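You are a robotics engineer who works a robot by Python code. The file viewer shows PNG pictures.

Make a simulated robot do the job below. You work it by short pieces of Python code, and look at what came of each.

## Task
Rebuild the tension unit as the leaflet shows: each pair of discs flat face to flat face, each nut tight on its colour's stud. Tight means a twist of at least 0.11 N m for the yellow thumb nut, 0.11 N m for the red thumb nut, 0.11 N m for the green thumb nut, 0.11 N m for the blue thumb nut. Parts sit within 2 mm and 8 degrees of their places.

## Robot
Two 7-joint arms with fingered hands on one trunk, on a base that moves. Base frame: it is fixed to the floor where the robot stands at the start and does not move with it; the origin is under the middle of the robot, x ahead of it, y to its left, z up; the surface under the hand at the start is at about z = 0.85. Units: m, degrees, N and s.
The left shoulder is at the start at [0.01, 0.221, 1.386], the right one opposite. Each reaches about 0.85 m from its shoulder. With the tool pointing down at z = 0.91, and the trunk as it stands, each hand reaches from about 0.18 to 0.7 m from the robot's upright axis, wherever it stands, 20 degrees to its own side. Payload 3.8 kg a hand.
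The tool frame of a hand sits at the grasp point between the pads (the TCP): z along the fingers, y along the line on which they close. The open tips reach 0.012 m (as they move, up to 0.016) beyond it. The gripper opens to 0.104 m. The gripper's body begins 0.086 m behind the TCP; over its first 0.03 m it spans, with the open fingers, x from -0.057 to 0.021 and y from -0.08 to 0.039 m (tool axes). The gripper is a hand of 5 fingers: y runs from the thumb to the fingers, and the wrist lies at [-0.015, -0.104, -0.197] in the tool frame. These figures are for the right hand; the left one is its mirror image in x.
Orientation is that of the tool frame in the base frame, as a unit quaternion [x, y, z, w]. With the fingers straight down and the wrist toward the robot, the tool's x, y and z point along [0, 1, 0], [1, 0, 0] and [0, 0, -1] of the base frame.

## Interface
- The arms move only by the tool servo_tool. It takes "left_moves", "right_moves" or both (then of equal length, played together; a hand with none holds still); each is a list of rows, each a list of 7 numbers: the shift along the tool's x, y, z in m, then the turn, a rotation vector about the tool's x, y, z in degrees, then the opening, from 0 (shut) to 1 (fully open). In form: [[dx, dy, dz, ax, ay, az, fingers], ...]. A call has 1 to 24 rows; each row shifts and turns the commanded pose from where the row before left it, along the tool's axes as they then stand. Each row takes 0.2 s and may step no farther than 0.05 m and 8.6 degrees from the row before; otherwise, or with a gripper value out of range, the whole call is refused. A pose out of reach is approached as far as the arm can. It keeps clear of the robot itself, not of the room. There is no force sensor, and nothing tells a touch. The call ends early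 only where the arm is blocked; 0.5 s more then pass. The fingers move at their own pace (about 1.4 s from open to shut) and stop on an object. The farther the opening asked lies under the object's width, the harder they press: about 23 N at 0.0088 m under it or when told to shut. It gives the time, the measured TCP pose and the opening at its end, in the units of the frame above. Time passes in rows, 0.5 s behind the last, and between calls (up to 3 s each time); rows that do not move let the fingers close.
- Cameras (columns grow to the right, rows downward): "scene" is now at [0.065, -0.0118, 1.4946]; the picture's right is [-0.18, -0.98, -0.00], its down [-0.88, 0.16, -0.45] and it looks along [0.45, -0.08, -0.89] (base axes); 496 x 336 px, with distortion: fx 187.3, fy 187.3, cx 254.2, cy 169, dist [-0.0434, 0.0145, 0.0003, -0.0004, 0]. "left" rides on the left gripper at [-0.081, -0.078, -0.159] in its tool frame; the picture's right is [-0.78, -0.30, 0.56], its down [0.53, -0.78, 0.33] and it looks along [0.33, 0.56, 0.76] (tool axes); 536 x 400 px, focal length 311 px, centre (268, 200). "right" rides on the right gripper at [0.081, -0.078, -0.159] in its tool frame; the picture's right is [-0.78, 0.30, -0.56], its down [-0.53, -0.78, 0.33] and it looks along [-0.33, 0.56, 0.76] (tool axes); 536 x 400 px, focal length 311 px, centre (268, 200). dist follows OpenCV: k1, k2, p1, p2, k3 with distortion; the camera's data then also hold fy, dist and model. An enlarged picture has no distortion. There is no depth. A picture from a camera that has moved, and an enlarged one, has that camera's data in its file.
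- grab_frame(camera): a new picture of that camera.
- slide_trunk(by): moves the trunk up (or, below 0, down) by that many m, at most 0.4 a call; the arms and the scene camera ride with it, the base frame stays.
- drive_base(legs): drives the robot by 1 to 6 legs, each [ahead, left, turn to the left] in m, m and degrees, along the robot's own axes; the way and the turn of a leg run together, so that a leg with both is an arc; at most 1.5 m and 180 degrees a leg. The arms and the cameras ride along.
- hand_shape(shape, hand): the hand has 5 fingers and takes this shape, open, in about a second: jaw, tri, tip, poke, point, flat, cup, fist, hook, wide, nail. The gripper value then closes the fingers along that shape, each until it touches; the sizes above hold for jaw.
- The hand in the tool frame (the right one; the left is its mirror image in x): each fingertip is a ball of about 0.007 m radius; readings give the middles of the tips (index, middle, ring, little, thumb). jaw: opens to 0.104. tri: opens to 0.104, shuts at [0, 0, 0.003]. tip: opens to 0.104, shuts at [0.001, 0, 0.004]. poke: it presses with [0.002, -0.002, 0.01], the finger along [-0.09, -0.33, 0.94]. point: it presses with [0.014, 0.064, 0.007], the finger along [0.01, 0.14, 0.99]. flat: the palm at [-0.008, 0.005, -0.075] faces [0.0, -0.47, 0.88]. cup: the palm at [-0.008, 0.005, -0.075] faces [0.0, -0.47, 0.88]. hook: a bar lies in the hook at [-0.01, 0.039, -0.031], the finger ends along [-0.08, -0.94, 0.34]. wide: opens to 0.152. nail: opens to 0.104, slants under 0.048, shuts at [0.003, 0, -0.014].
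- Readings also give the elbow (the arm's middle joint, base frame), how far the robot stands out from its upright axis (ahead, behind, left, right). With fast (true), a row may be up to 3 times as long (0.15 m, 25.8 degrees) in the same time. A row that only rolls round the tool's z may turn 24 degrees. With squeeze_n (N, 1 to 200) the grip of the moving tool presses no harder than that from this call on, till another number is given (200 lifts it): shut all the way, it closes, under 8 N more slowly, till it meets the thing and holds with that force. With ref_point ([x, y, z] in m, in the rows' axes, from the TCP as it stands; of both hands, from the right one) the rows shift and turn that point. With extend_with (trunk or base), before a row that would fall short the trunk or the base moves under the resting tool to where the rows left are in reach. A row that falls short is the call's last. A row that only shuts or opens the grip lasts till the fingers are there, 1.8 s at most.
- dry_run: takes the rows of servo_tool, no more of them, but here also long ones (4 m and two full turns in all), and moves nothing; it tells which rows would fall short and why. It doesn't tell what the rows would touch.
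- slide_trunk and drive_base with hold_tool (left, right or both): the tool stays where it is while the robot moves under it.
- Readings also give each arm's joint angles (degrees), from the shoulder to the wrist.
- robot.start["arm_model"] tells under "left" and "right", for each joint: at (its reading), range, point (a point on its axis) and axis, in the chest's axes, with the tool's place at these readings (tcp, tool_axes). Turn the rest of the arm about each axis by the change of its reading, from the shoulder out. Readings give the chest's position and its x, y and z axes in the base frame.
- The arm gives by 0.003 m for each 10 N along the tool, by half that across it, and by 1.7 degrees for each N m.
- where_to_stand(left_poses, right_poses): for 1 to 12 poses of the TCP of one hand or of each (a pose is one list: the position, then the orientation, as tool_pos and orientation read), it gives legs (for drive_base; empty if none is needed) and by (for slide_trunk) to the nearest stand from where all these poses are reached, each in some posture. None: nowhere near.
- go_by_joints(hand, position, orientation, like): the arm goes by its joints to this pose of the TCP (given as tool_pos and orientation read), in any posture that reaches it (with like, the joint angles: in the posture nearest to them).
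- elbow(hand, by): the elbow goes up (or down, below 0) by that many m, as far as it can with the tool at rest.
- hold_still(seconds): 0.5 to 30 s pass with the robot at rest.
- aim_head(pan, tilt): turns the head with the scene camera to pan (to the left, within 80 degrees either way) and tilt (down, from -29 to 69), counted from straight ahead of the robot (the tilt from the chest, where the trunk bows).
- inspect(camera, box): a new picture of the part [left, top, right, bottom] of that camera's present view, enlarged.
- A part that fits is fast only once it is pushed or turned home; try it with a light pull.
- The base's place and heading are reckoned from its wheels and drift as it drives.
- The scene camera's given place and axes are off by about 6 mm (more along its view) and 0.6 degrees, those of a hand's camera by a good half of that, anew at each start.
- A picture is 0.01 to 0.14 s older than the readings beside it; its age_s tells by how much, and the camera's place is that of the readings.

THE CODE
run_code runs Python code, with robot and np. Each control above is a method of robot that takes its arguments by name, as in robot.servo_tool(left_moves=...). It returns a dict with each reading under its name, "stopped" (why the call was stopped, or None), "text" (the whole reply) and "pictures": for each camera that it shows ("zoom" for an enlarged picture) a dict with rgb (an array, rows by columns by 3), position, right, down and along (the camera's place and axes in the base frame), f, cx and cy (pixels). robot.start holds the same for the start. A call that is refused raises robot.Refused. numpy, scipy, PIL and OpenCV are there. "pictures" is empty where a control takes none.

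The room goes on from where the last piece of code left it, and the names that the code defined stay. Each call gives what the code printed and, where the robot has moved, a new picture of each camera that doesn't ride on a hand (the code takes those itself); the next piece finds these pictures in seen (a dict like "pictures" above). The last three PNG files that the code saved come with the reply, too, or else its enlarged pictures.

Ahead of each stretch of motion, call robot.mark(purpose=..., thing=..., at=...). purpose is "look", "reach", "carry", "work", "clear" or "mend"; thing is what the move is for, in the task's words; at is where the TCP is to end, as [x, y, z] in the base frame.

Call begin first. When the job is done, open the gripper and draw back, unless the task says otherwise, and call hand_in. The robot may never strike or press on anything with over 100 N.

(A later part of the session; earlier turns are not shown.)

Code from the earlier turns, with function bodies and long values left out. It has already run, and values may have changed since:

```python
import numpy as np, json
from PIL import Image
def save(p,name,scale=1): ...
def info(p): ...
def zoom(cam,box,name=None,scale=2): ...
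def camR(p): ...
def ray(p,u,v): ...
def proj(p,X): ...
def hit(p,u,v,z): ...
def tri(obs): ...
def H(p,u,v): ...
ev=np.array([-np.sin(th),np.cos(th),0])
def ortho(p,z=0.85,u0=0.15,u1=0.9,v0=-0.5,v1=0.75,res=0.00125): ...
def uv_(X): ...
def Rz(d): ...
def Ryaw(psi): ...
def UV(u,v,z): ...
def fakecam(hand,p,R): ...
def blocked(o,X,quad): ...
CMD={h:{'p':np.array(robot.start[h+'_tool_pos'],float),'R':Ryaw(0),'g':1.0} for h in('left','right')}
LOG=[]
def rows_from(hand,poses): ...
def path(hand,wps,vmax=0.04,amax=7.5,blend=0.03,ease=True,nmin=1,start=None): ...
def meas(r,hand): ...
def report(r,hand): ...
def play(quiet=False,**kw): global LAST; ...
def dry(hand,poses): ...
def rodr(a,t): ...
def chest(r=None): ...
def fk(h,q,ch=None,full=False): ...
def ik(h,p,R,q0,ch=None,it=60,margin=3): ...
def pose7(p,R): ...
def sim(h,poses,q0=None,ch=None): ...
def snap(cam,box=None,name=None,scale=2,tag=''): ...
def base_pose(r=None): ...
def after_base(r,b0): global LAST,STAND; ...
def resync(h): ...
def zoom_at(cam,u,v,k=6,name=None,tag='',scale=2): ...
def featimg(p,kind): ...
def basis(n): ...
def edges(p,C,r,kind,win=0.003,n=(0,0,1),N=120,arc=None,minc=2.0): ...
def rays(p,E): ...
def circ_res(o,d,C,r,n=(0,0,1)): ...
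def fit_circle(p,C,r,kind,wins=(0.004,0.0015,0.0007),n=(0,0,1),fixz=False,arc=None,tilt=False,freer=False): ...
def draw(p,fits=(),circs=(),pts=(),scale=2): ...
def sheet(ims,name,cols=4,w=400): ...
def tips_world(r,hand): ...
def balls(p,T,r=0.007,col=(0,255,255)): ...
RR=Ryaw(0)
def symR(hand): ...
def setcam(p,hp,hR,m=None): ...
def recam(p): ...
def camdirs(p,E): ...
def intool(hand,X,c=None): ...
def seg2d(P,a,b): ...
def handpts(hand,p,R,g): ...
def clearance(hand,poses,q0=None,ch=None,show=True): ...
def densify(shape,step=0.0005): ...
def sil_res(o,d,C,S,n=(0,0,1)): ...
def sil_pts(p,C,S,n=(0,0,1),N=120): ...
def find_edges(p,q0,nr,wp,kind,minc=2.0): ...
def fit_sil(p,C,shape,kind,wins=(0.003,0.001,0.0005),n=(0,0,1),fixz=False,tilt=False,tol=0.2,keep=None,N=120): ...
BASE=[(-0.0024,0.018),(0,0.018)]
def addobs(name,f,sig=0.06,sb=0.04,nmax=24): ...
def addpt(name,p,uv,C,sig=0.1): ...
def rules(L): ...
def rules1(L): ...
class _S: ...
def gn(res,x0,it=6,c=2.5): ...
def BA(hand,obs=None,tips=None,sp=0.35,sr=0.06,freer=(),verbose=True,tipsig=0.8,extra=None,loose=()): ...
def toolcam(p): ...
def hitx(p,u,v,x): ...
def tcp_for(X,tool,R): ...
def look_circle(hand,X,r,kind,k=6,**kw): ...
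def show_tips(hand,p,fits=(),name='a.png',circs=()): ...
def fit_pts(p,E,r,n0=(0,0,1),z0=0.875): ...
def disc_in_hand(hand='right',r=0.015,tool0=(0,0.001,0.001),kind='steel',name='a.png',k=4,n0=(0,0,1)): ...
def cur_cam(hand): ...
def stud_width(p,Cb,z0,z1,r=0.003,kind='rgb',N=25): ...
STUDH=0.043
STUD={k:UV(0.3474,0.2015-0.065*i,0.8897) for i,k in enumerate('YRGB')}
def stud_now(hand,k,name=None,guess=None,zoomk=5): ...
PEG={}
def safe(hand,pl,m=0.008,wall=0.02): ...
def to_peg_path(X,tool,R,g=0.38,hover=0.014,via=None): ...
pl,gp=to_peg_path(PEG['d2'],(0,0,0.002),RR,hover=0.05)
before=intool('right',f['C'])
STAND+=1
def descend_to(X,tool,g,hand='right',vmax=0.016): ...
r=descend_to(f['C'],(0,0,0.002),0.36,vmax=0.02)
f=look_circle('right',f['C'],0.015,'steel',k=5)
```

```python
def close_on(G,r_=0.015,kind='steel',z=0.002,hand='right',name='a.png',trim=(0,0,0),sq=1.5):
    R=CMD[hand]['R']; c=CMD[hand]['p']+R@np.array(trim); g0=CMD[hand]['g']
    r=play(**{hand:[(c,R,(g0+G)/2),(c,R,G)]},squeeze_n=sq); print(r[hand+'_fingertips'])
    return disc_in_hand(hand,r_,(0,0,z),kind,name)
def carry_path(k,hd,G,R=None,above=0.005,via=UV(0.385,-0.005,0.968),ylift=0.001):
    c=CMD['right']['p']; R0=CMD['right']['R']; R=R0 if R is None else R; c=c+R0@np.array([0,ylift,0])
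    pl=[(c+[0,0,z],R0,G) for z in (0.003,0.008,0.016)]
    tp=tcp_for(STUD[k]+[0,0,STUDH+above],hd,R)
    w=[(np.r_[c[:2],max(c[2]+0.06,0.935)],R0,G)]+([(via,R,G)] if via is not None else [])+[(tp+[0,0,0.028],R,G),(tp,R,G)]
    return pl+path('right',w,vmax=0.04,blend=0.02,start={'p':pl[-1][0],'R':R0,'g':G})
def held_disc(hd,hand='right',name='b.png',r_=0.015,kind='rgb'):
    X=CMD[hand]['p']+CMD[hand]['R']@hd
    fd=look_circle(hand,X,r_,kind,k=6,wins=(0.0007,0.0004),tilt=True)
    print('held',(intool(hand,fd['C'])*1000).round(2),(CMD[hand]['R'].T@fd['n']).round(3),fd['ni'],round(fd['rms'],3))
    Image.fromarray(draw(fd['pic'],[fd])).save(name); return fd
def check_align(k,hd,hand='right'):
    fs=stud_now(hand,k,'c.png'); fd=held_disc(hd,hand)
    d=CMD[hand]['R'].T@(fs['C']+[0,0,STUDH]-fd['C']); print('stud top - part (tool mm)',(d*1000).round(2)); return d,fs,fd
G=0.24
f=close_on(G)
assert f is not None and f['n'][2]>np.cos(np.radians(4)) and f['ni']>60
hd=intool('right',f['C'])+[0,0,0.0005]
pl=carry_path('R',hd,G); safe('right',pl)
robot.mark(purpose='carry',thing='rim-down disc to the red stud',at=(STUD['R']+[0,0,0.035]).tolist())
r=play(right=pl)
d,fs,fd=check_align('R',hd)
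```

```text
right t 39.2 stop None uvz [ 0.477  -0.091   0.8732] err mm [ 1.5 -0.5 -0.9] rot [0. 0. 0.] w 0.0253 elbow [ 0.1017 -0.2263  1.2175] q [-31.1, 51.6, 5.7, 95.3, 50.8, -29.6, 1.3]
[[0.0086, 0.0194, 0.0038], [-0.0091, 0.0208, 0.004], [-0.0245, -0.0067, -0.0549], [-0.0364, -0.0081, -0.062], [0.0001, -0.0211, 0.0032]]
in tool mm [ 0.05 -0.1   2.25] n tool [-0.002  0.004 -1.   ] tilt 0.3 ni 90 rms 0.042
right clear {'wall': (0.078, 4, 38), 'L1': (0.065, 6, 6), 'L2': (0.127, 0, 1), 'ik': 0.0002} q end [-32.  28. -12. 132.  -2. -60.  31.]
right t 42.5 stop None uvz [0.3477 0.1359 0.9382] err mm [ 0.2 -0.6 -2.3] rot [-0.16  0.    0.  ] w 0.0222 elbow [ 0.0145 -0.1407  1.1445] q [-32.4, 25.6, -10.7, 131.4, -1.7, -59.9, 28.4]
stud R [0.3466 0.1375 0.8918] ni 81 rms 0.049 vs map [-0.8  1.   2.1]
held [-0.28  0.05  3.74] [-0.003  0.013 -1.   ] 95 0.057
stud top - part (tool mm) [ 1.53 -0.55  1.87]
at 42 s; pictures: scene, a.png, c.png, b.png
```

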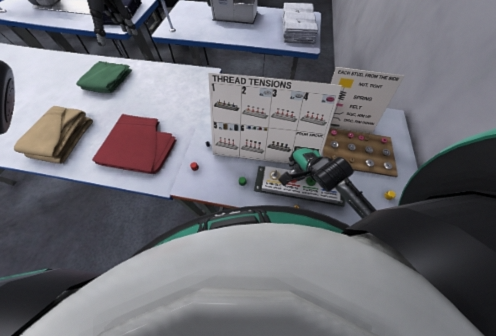

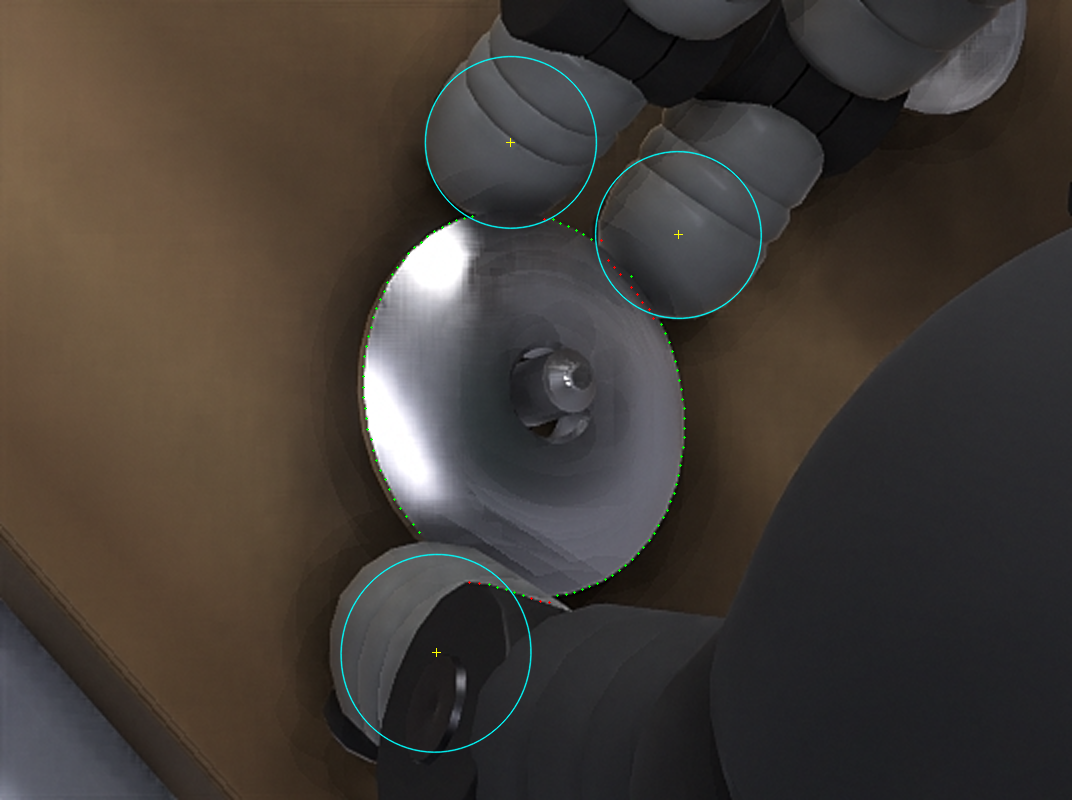

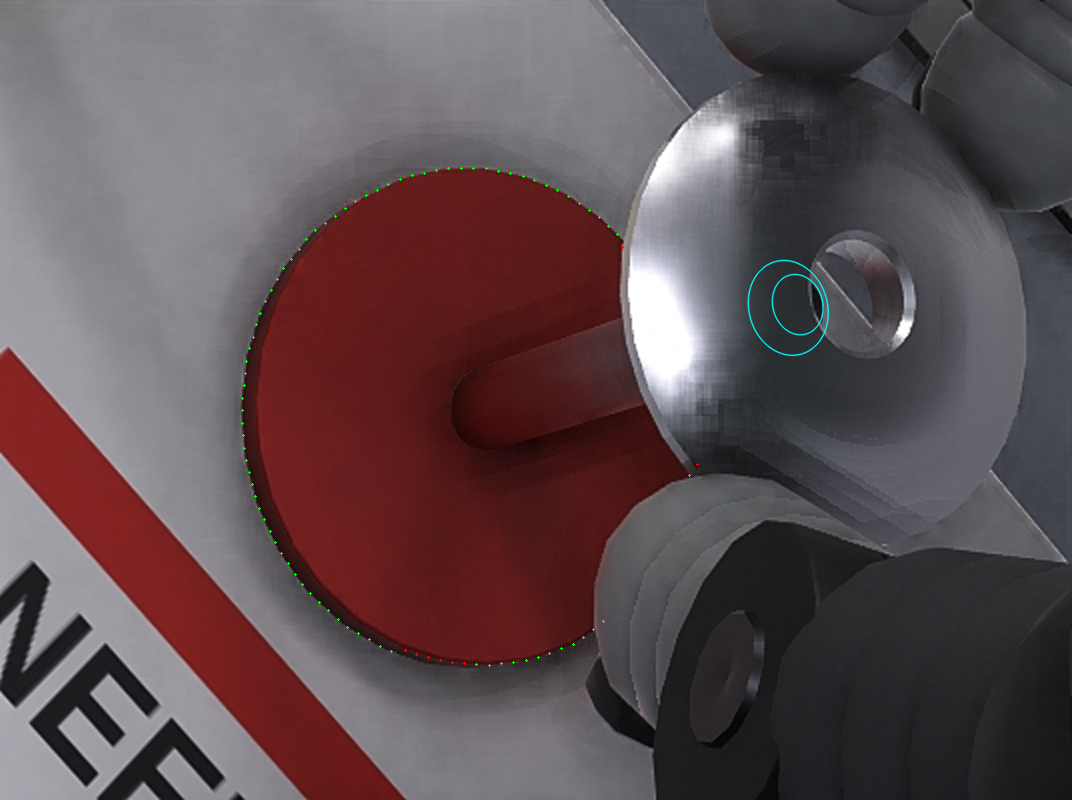

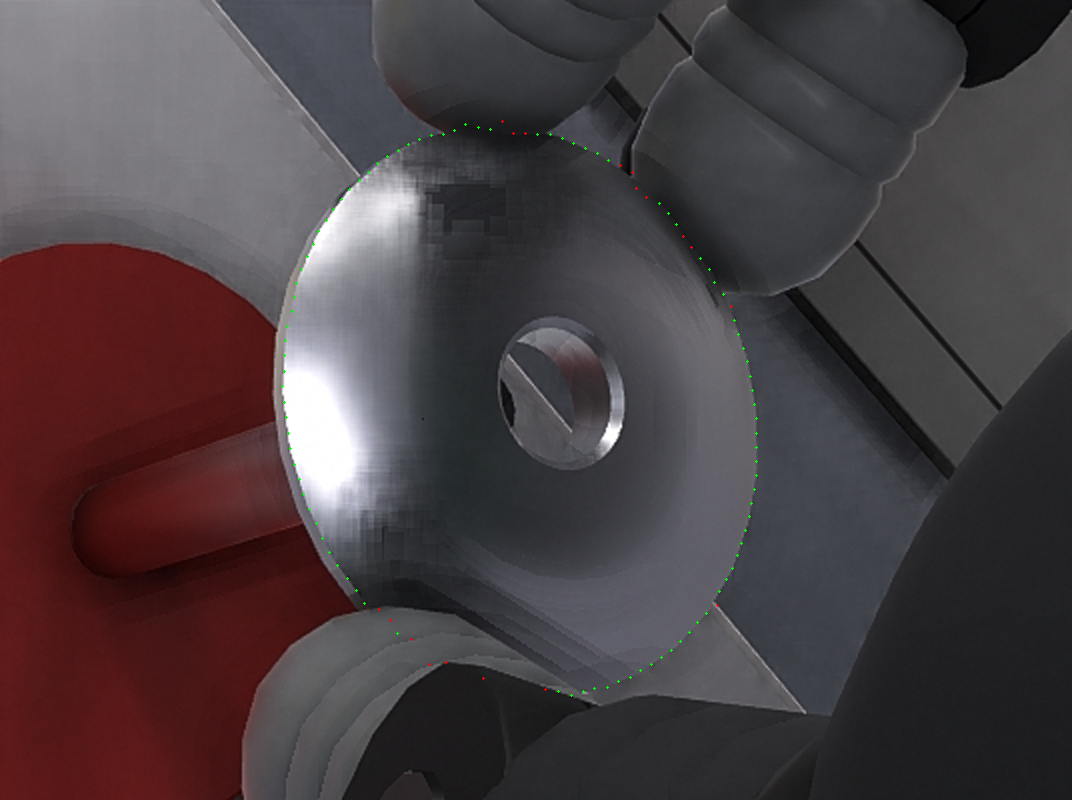

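```python
def insert(d,G,depth=0.011,gain=0.85,hand='right',steps=None):
    R=CMD[hand]['R']; c=CMD[hand]['p']+R@np.array([d[0],d[1],0])*gain; gap=d[2]-0.0008
    zs=[max(0,gap-0.003),max(0,gap-0.001),gap+0.002,gap+0.006,gap+depth]
    return play(**{hand:[(c-[0,0,z],R,G) for z in zs]})
def view_stud(k,name='a.png',hand='right',zk=4,dz=0.02):
    q=proj(cur_cam(hand),STUD[k]+[0,0,dz]); p=recam(zoom_at(hand,*q,zk)); save(p,name,2); return p
r=insert(d,G); print(r['right_fingertips']); p=view_stud('R')
```

```text
right t 43.9 stop None uvz [0.347  0.1367 0.9278] err mm [ 0.4 -0.8 -0.6] rot [0. 0. 0.] w 0.0222 elbow [ 0.0168 -0.1404  1.1442] q [-32.2, 26.0, -11.6, 129.5, -2.4, -58.1, 29.5]
[[0.009, 0.0187, 0.0046], [-0.0098, 0.0187, 0.004], [-0.0248, -0.0072, -0.0558], [-0.0376, -0.0076, -0.0628], [0.0001, -0.0211, 0.0032]]
at 44 s; pictures: scene, a.png
```

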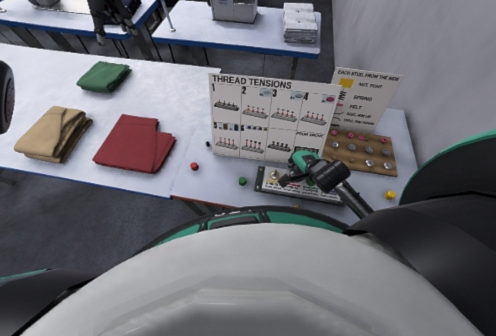

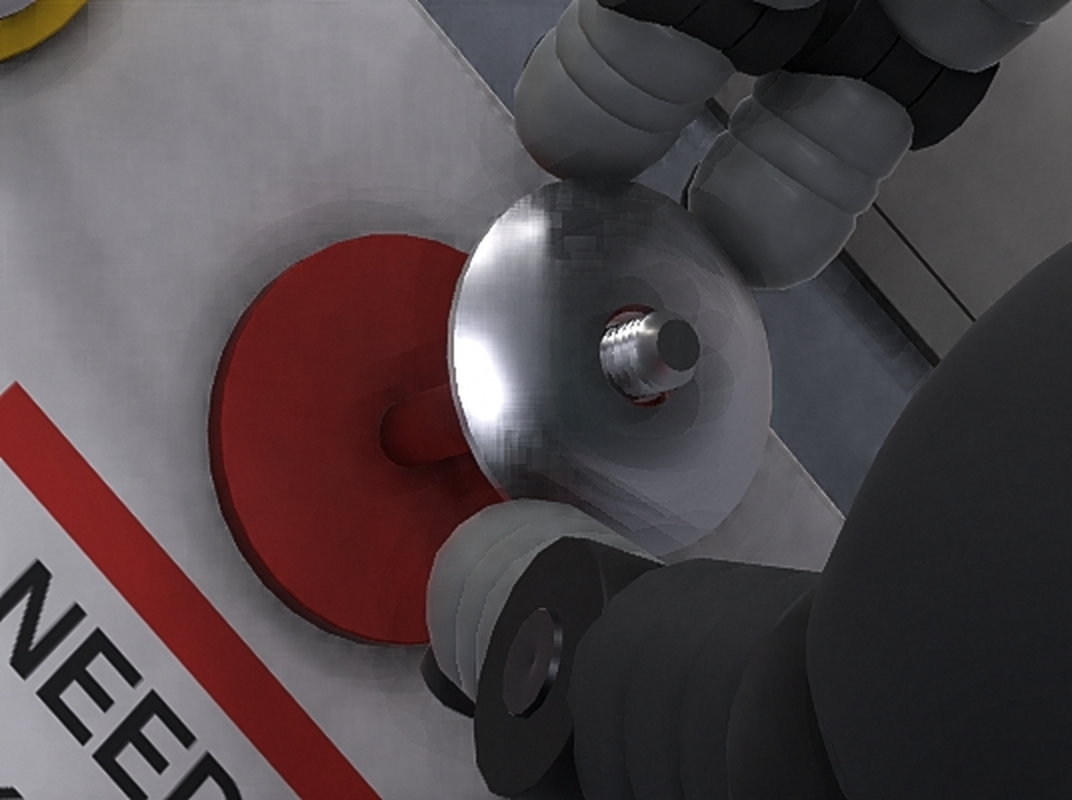

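```python
def lower_release(k,G,ztcp,g1=0.38,hand='right'):
    c=CMD[hand]['p']; R=CMD[hand]['R']; e=np.r_[c[:2],STUD[k][2]+ztcp]
    pl=path(hand,[(e,R,G)],vmax=0.010,ease=False)+[(e,R,(G+g1)/2),(e,R,g1)]
    return play(**{hand:pl})
def seat_check(k,zrim,hand='right',name='a.png',r_=0.015,kind='rgb'):
    q=proj(cur_cam(hand),STUD[k]+[0,0,0.012]); p=recam(zoom_at(hand,*q,4))
    fb=fit_sil(p,STUD[k],BASE,'sat'); fd=fit_circle(p,fb['C']+[0,0,zrim],r_,kind,wins=(0.001,0.0005),tilt=True)
    print('base',uv_(fb['C']),fb['ni'],'part rel mm',((fd['C']-fb['C'])*1000).round(2),'n',fd['n'].round(3),fd['ni'])
    Image.fromarray(draw(p,[fd])).save(name)
r=lower_release('R',G,0.018); seat_check('R',0.0008)
```

```text
right t 45.7 stop None uvz [0.3476 0.1357 0.9061] err mm [ 1.  -1.8 -1.6] rot [0. 0. 0.] w 0.0361 elbow [ 0.017  -0.1377  1.1462] q [-32.0, 25.2, -12.3, 125.8, -3.5, -54.7, 29.8]
base [0.3463 0.138  0.891 ] 101 part rel mm [0.15 0.23 1.26] n [-0.001 -0.001  1.   ] 113
at 46 s; pictures: scene, a.png
```

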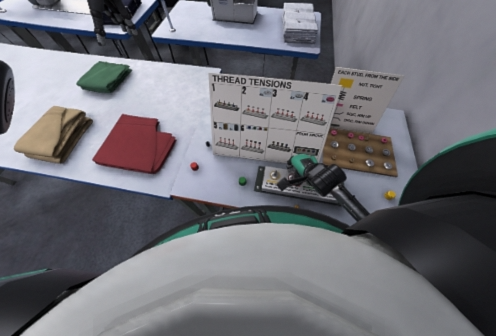

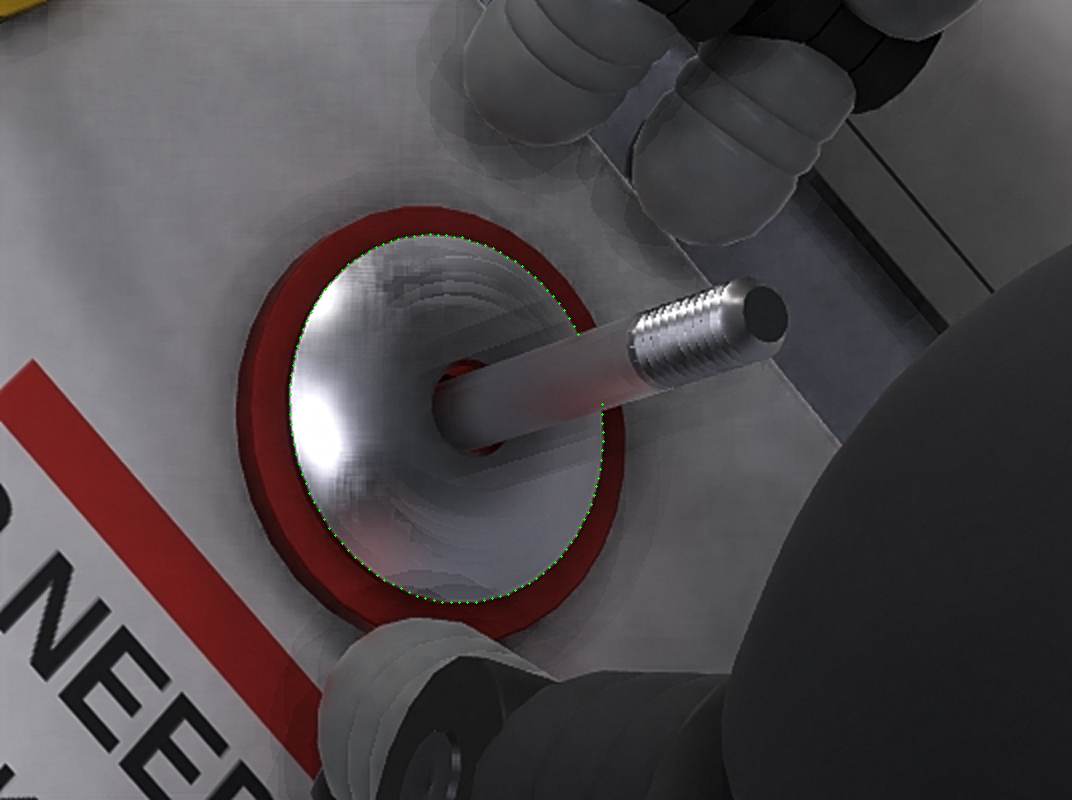

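```python
ZG=0.0014
for k in('d3','d4','u4'):
    pl,gp=to_peg_path(PEG[k],(0,0,ZG),RR); print(k,len(pl)); clearance('right',pl)
pl,gp=to_peg_path(UV(0.598,-0.231,0.873),(0,0,ZG),Ryaw(-15)); clearance('right',pl)
```

```text
d3 12
right clear {'wall': (0.059, 9, 38), 'L1': (0.056, 5, 5), 'L2': (0.125, 11, 1), 'ik': 0.0002} q end [-42.  64.  10.  90.  76. -20. -13.]
d4 13
right clear {'wall': (0.051, 12, 29), 'L1': (0.058, 4, 1), 'L2': (0.129, 12, 1), 'ik': 0.0002} q end [-42.  62.  15.  79. 102. -25. -44.]
u4 14
right clear {'wall': (0.051, 13, 29), 'L1': (0.056, 5, 5), 'L2': (0.08, 13, 1), 'ik': 0.0002} q end [-18.  61.   2.  66.  99. -32. -45.]
right clear {'wall': (0.077, 13, 29), 'L1': (0.054, 4, 5), 'L2': (0.03, 13, 5), 'ik': 0.0002} q end [  2.  52.  -0.  56.  70. -36. -21.]
at 46 s; pictures: none, as the robot has not moved
```

```python
def approach(k,R,thing,r_=0.015,kind='steel',zg=ZG,g=0.38,g2=0.35,ytool=0.0004,X=None,via=None):
    X=PEG[k] if X is None else X
    pl,gp=to_peg_path(X,(0,ytool,zg),R,g=g,via=via); safe('right',pl)
    robot.mark(purpose='reach',thing=thing,at=gp.tolist())
    play(right=pl)
    f=look_circle('right',X,r_,kind); print('hover',uv_(f['C']),f['ni'],round(f['rms'],3)); assert f['ni']>70 and np.linalg.norm(f['C']-X)<0.006
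    descend_to(f['C'],(0,ytool,zg),g2,vmax=0.01)
    f=look_circle('right',f['C'],r_,kind,k=5); t=intool('right',f['C']); print('at grip',(t*1000).round(2),f['ni']); show_tips('right',f['pic'],[f]); return t
R15=Ryaw(-15)
t=approach('d3',R15,'third rim-down disc')
```

```text
right clear {'wall': (0.087, 9, 38), 'L1': (0.057, 4, 5), 'L2': (0.125, 11, 1), 'ik': 0.0001} q end [-37.  48.  17.  95.  45. -33.  12.]
right t 48.5 stop None uvz [ 0.478  -0.1612  0.886 ] err mm [2.6 0.  0. ] rot [ 0.16 -0.02  0.14] w 0.0363 elbow [ 0.0762 -0.2225  1.2129] q [-35.9, 47.2, 16.9, 94.1, 45.8, -33.0, 10.2]
hover [ 0.4738 -0.1613  0.8712] 115 0.036
right t 49.5 stop None uvz [ 0.474  -0.1629  0.8722] err mm [ 0.6 -1.5 -0.4] rot [ 0.07 -0.09  0.14] w 0.0355 elbow [ 0.0747 -0.2183  1.2099] q [-34.9, 46.4, 15.2, 92.1, 45.4, -31.2, 9.4]
at grip [0.71 2.01 0.88] 115
at 50 s; pictures: scene, a.png
```

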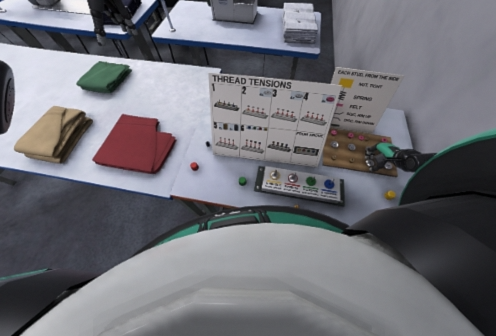

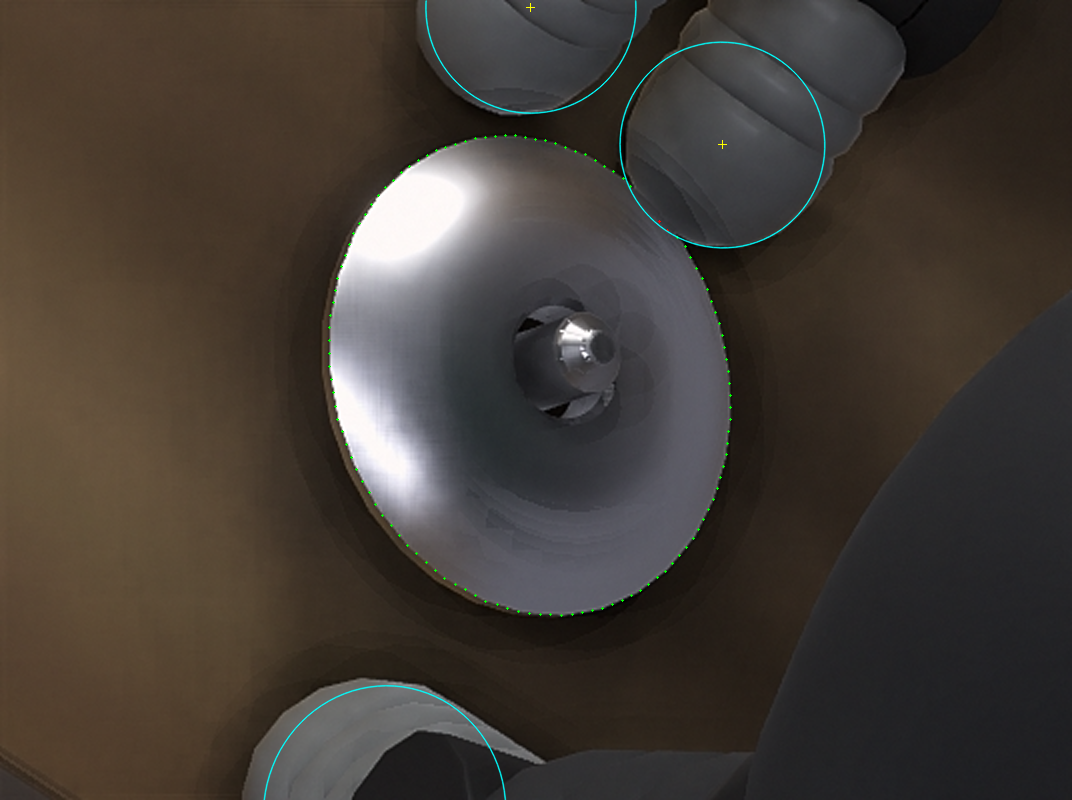

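```python
def trim_of(t,want,dead=0.0006):
    e=np.array(t)-want; e[np.abs(e)<dead]=0; return e
def carry_path(k,hd,G,R=None,above=0.007,via=UV(0.385,-0.005,0.968),ylift=0.0005):
    c=CMD['right']['p']; R0=CMD['right']['R']; R=R0 if R is None else R; c=c+R0@np.array([0,ylift,0])
    pl=[(c+[0,0,z],R0,G) for z in (0.003,0.008,0.016)]
    tp=tcp_for(STUD[k]+[0,0,STUDH+above],hd,R)
    w=[(np.r_[c[:2],max(c[2]+0.06,0.935)],R0,G)]+([(via,R,G)] if via is not None else [])+[(tp+[0,0,0.026],R,G),(tp+[0,0,0.002],R,G)]
    return pl+path('right',w,vmax=0.04,blend=0.02,start={'p':pl[-1][0],'R':R0,'g':G})+[(tp,R,G)]
f=close_on(G,trim=trim_of(t,(0,0.0004,ZG)))
assert f is not None and f['n'][2]>np.cos(np.radians(4)) and f['ni']>60
hd=intool('right',f['C'])+[0,0,0.001]
pl=carry_path('G',hd,G); safe('right',pl)
robot.mark(purpose='carry',thing='rim-down disc to the green stud',at=(STUD['G']+[0,0,0.018]).tolist())
r=play(right=pl)
d,fs,fd=check_align('G',hd)
```

```text
right t 50.7 stop None uvz [ 0.4758 -0.1617  0.8708] err mm [ 0.9 -1.2 -1.8] rot [ 0.14 -0.18  0.14] w 0.0245 elbow [ 0.0759 -0.2172  1.2101] q [-34.6, 46.4, 15.0, 92.0, 45.1, -31.3, 9.6]
[[0.0089, 0.0192, 0.0045], [-0.0094, 0.0195, 0.0032], [-0.0249, -0.0075, -0.0572], [-0.0356, -0.0075, -0.0646], [-0.0002, -0.0215, 0.0034]]
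in tool mm [-0.43  0.52  0.71] n tool [ 0.004  0.003 -1.   ] tilt 0.3 ni 91 rms 0.047
right clear {'wall': (0.087, 4, 38), 'L1': (0.07, 9, 5), 'L2': (0.129, 0, 1), 'ik': 0.0001} q end [-41.  23.  -2. 135.  -6. -60.  38.]
right t 54.0 stop None uvz [0.3485 0.0721 0.9396] err mm [ 1.7  0.2 -1.8] rot [ 0.07 -0.09  0.14] w 0.0238 elbow [-0.0217 -0.143   1.1621] q [-41.0, 22.8, -1.6, 134.2, -5.5, -59.6, 37.5]
stud G [0.3463 0.0714 0.8911] ni 83 rms 0.051 vs map [-1.1 -0.1  1.4]
held [-0.76  0.42  1.67] [ 0.002 -0.006 -1.   ] 94 0.058
stud top - part (tool mm) [ 0.37 -0.98  5.66]
at 54 s; pictures: scene, a.png, c.png, b.png
```

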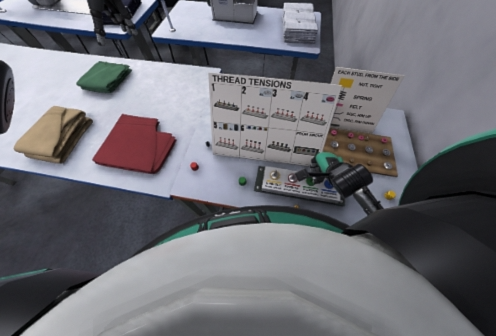

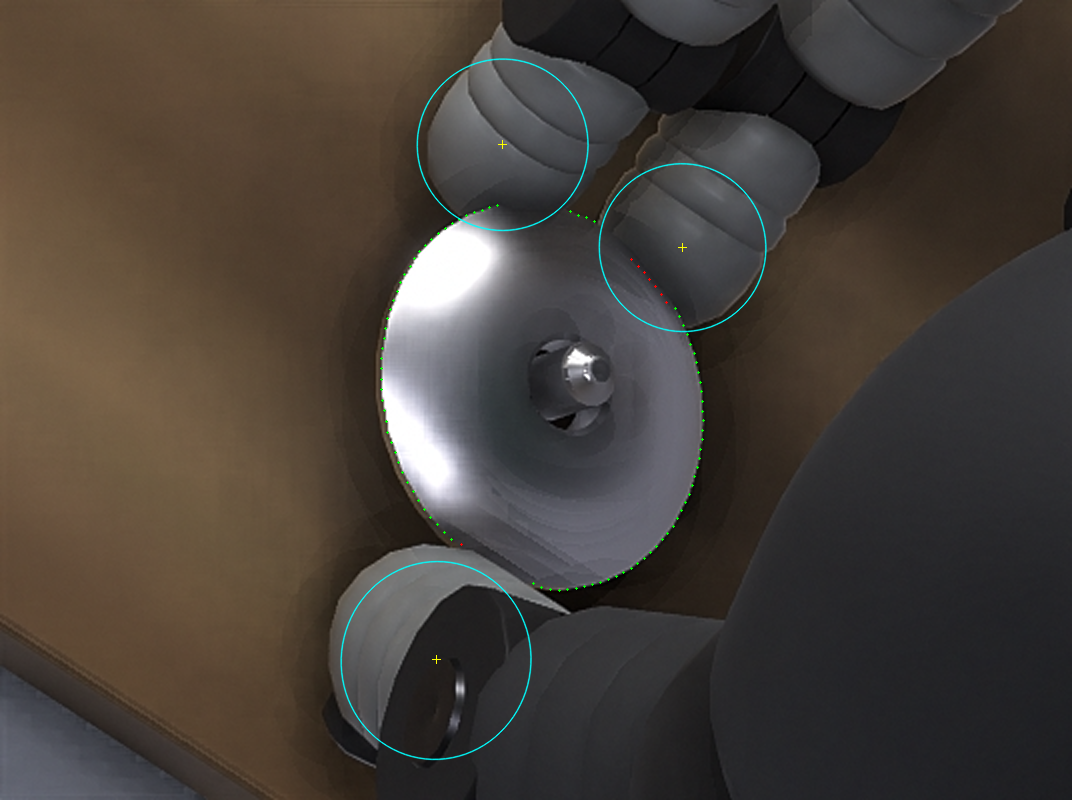

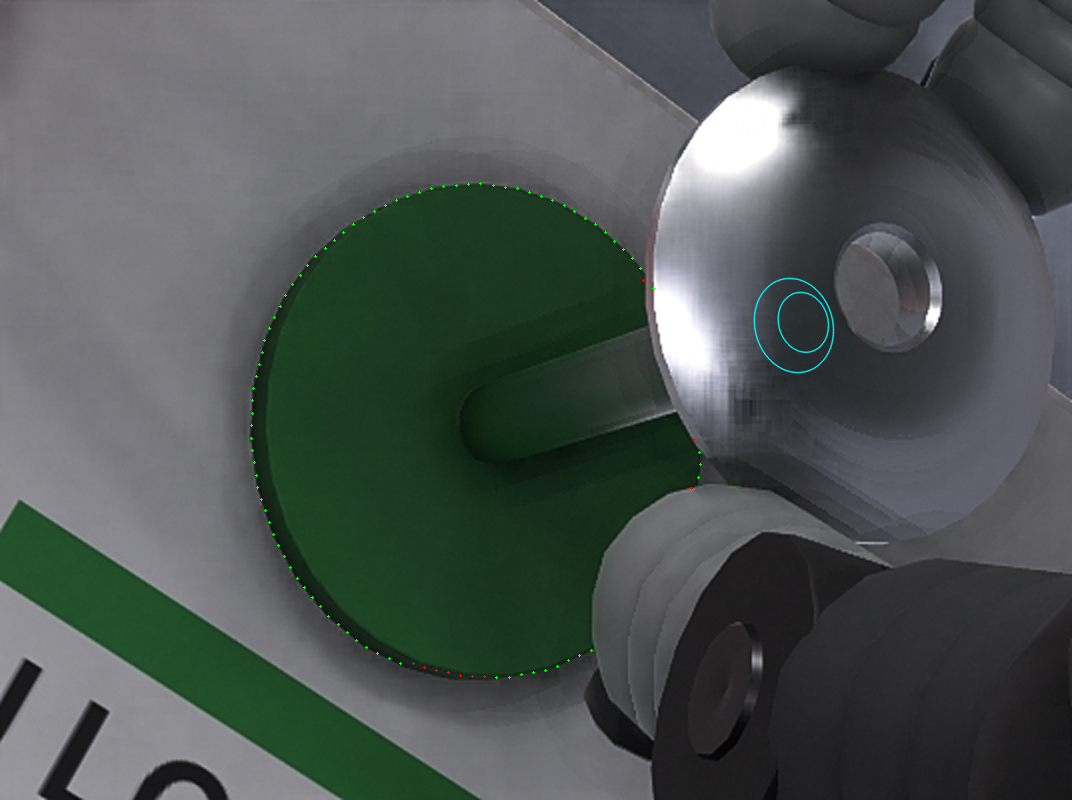

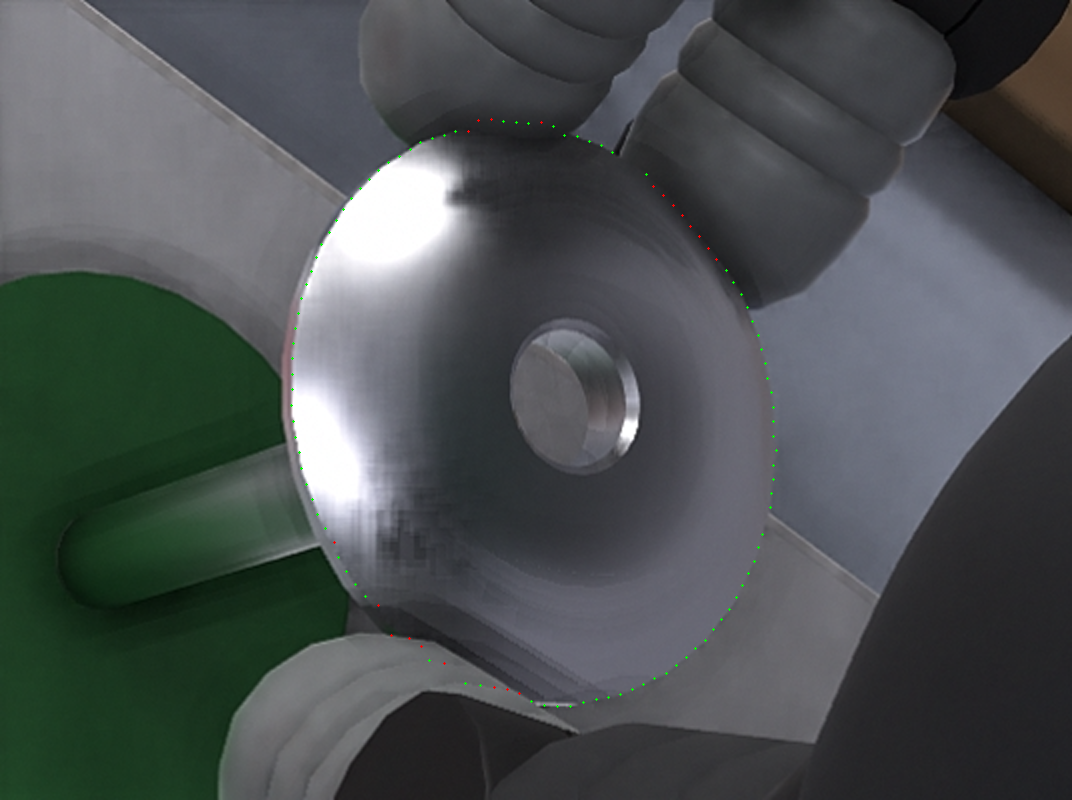

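```python
r=insert(d,G,gain=0.6); p=view_stud('G')
```

```text
right t 55.3 stop None uvz [0.3473 0.0714 0.9236] err mm [ 1.1 -0.6 -2. ] rot [ 0.07 -0.09  0.14] w 0.0238 elbow [-0.0232 -0.1419  1.1592] q [-40.9, 22.1, -2.3, 131.5, -6.6, -57.0, 37.9]
at 55 s; pictures: scene, a.png
```

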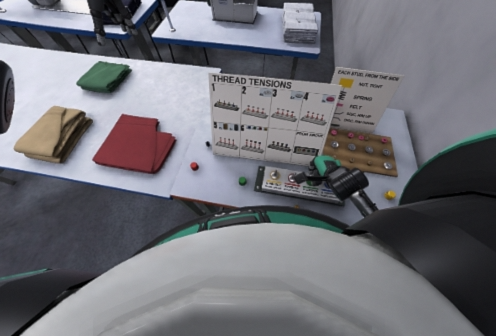

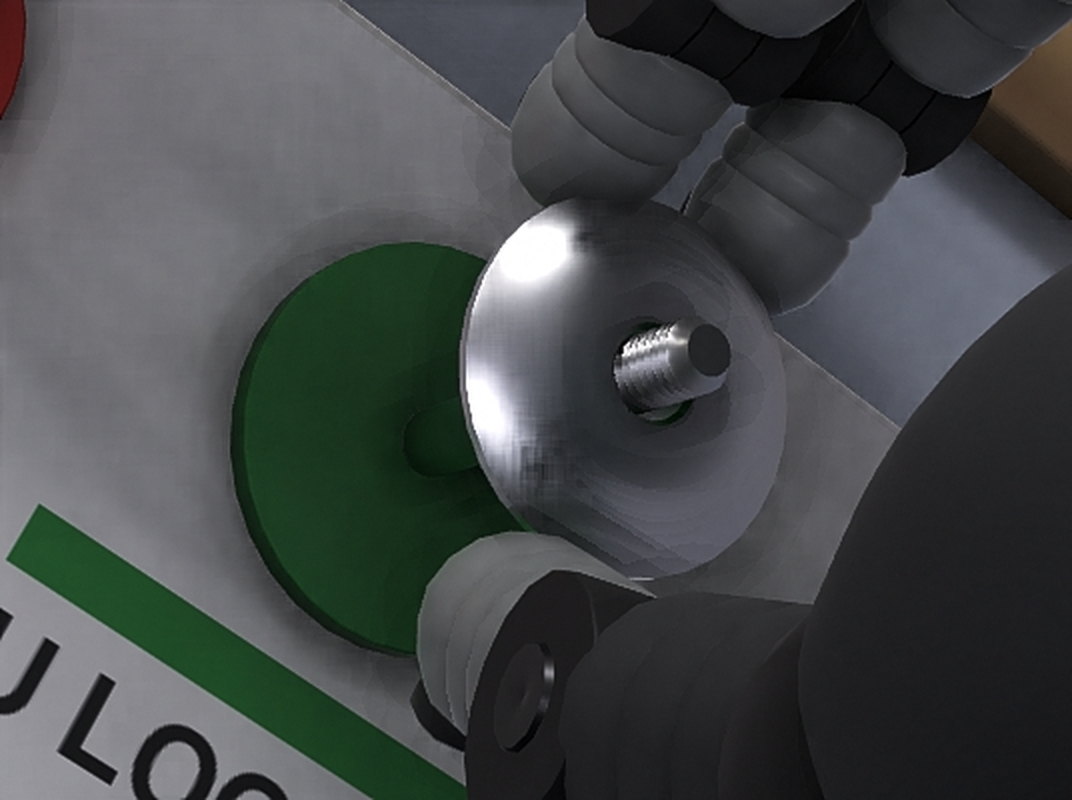

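```python
STUD={k:UV(0.3467,0.202-0.065*i,0.8909) for i,k in enumerate('YRGB')}
for k in PEG: PEG[k]=PEG[k]+UV(-0.0004,0.0004,0.001)
r=lower_release('G',G,0.017); seat_check('G',0.0008,name='b.png')
def to_peg_path(X,tool,R,g=0.38,hover=0.014,via=None):
    c=CMD['right']['p']; gp=tcp_for(X,tool,R); R0=CMD['right']['R']
    w=[(np.r_[c[:2],0.968],R0,g)]
    if via is None and c@ev>0.04 and gp@ev>-0.12: via=UV(0.385,0.01,0.965)
    if via is not None: w.append((via,R,g))
    w+=[(gp+[0,0,0.06],R,g),(gp+[0,0,hover+0.002],R,g)]
    return path('right',w,vmax=0.042,blend=0.02)+[(gp+[0,0,hover],R,g)],gp
def approach(k,R,thing,r_=0.015,kind='steel',zg=ZG,g=0.38,g2=0.35,ytool=0.0004,X=None,via=None):
    X=PEG[k] if X is None else X
    pl,gp=to_peg_path(X,(0,ytool,zg),R,g=g,via=via); safe('right',pl)
    robot.mark(purpose='reach',thing=thing,at=gp.tolist())
    play(right=pl)
    f=look_circle('right',X,r_,kind); print('hover',uv_(f['C']),'map',uv_(X),f['ni'],round(f['rms'],3)); assert f['ni']>70 and np.linalg.norm(f['C']-X)<0.006
    Xt=0.6*f['C']+0.4*X
    descend_to(Xt,(0,ytool,zg),g2,vmax=0.01)
    f=look_circle('right',f['C'],r_,kind,k=5); t=intool('right',f['C']); print('at grip',(t*1000).round(2),uv_(f['C']),f['ni']); show_tips('right',f['pic'],[f]); return t
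t=approach('d4',R15,'fourth rim-down disc')
```

```text
right t 57.2 stop None uvz [0.3451 0.0718 0.9064] err mm [-1.1 -0.2 -1.5] rot [ 0.07 -0.09  0.14] w 0.0368 elbow [-0.0267 -0.1345  1.1578] q [-40.5, 21.3, -3.1, 128.4, -7.9, -54.3, 38.3]
base [0.3479 0.0714 0.8912] 103 part rel mm [-0.06  0.26  1.41] n [0.001 0.002 1.   ] 111
right clear {'wall': (0.063, 9, 38), 'L1': (0.066, 3, 5), 'L2': (0.13, 12, 5), 'ik': 0.0002} q end [-44.  58.  18.  85.  68. -23.  -1.]
right t 60.3 stop None uvz [ 0.4758 -0.231   0.8853] err mm [ 1.  -0.2 -1.7] rot [ 0.14 -0.18  0.14] w 0.0368 elbow [ 0.0838 -0.2419  1.2424] q [-40.8, 53.7, 19.8, 84.7, 67.0, -26.4, -6.0]
hover [ 0.4749 -0.2315  0.8716] map [ 0.4752 -0.2308  0.8716] 120 0.037
right t 61.2 stop None uvz [ 0.4741 -0.2309  0.8723] err mm [-0.5  0.4 -0.7] rot [ 0.14 -0.18  0.14] w 0.0358 elbow [ 0.0884 -0.2373  1.2375] q [-38.5, 53.3, 17.0, 82.2, 68.1, -25.1, -8.0]
at grip [-0.17  0.91  1.84] [ 0.4756 -0.2314  0.8712] 120
at 61 s; pictures: scene, b.png, a.png
```

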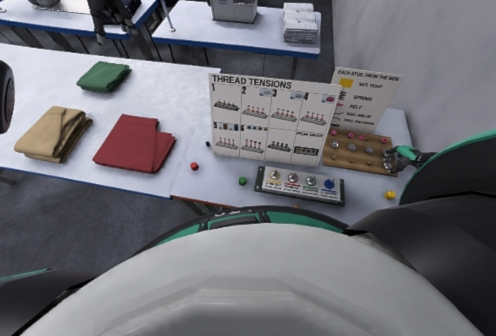

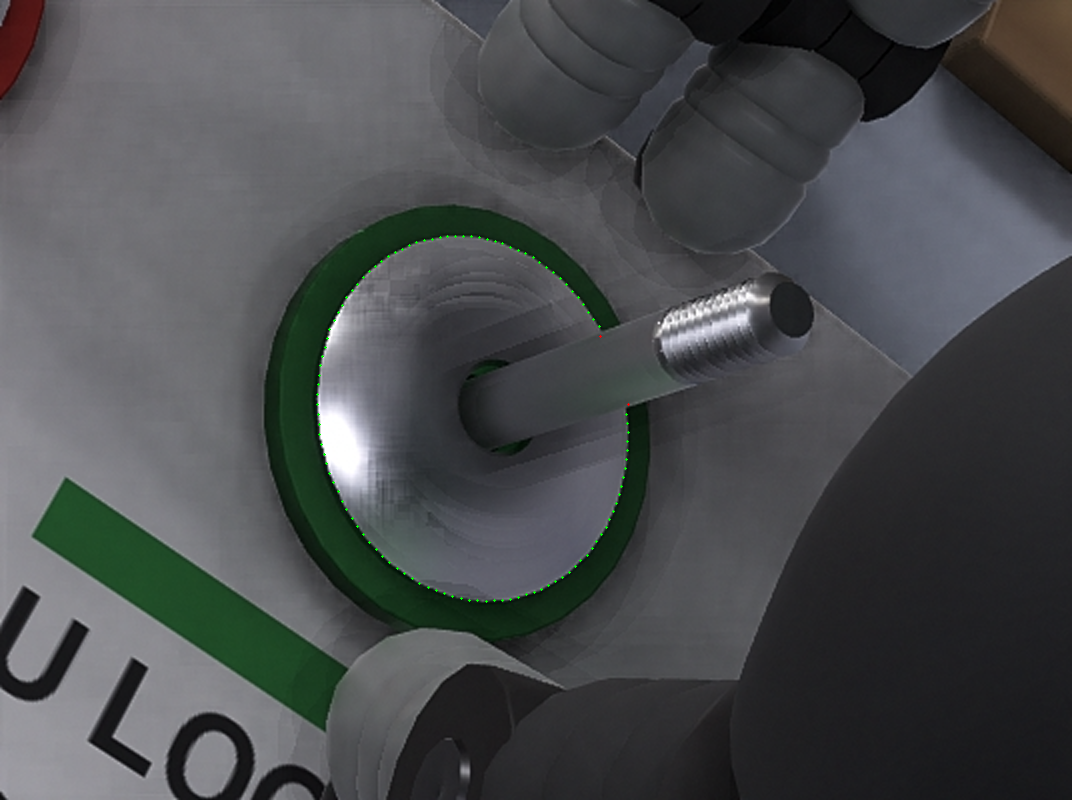

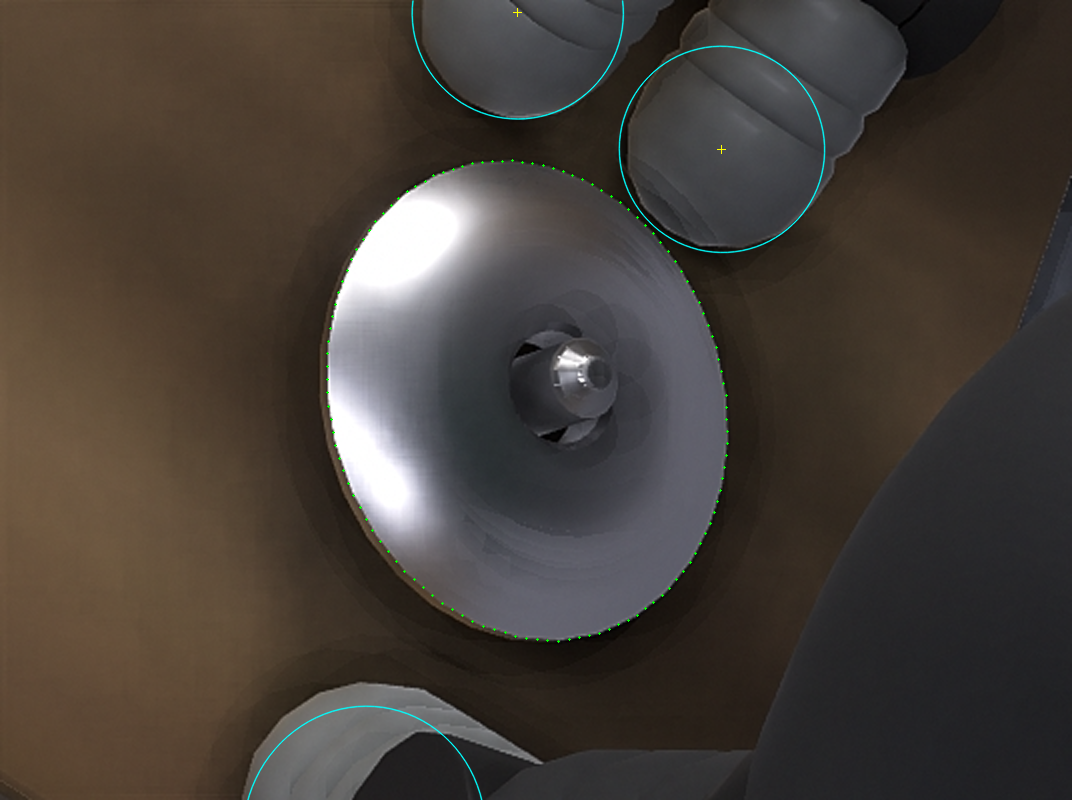

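```python
def grip_carry(k,t,thing,zg=ZG,via=None,G=0.24):
    f=close_on(G,trim=trim_of(t,(0,0.0004,zg),0.0008))
    assert f is not None and f['n'][2]>np.cos(np.radians(4)) and f['ni']>55
    hd=intool('right',f['C'])+[0,0,0.0007]
    pl=carry_path(k,hd,G,via=via); safe('right',pl)
    robot.mark(purpose='carry',thing=thing,at=(STUD[k]+[0,0,0.018]).tolist())
    play(right=pl); return hd
hd=grip_carry('B',t,'rim-down disc to the blue stud')
d,fs,fd=check_align('B',hd)
```

```text
right t 62.5 stop None uvz [ 0.4743 -0.2311  0.8724] err mm [-0.3  0.2 -0.6] rot [ 0.07 -0.09  0.14] w 0.0282 elbow [ 0.0884 -0.2373  1.2375] q [-38.4, 53.3, 16.9, 82.1, 68.0, -25.0, -8.0]
[[0.0083, 0.0204, 0.0045], [-0.0093, 0.0229, 0.0042], [-0.025, -0.0081, -0.0567], [-0.0361, -0.0079, -0.063], [-0.0001, -0.0195, 0.003]]
in tool mm [0.06 1.67 1.67] n tool [ 0.015  0.027 -1.   ] tilt 1.7 ni 85 rms 0.047
right clear {'wall': (0.068, 4, 38), 'L1': (0.088, 14, 5), 'L2': (0.133, 0, 5), 'ik': 0.0002} q end [-51.  25.  12. 135.   6. -52.  32.]
right t 66.0 stop None uvz [0.3463 0.0053 0.9421] err mm [ 1.3 -1.5 -1.2] rot [ 0.07 -0.09  0.14] w 0.0281 elbow [-0.0489 -0.1649  1.1953] q [-50.3, 23.8, 12.0, 134.7, 6.8, -51.7, 30.4]
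stud B [0.3459 0.0071 0.8915] ni 97 rms 0.046 vs map [-0.8  0.1  0.6]
held [-0.48  2.37  3.53] [-0.069 -0.026 -0.997] 66 0.092
stud top - part (tool mm) [ 0.76 -1.48  5.27]
at 66 s; pictures: scene, a.png, c.png, b.png
```

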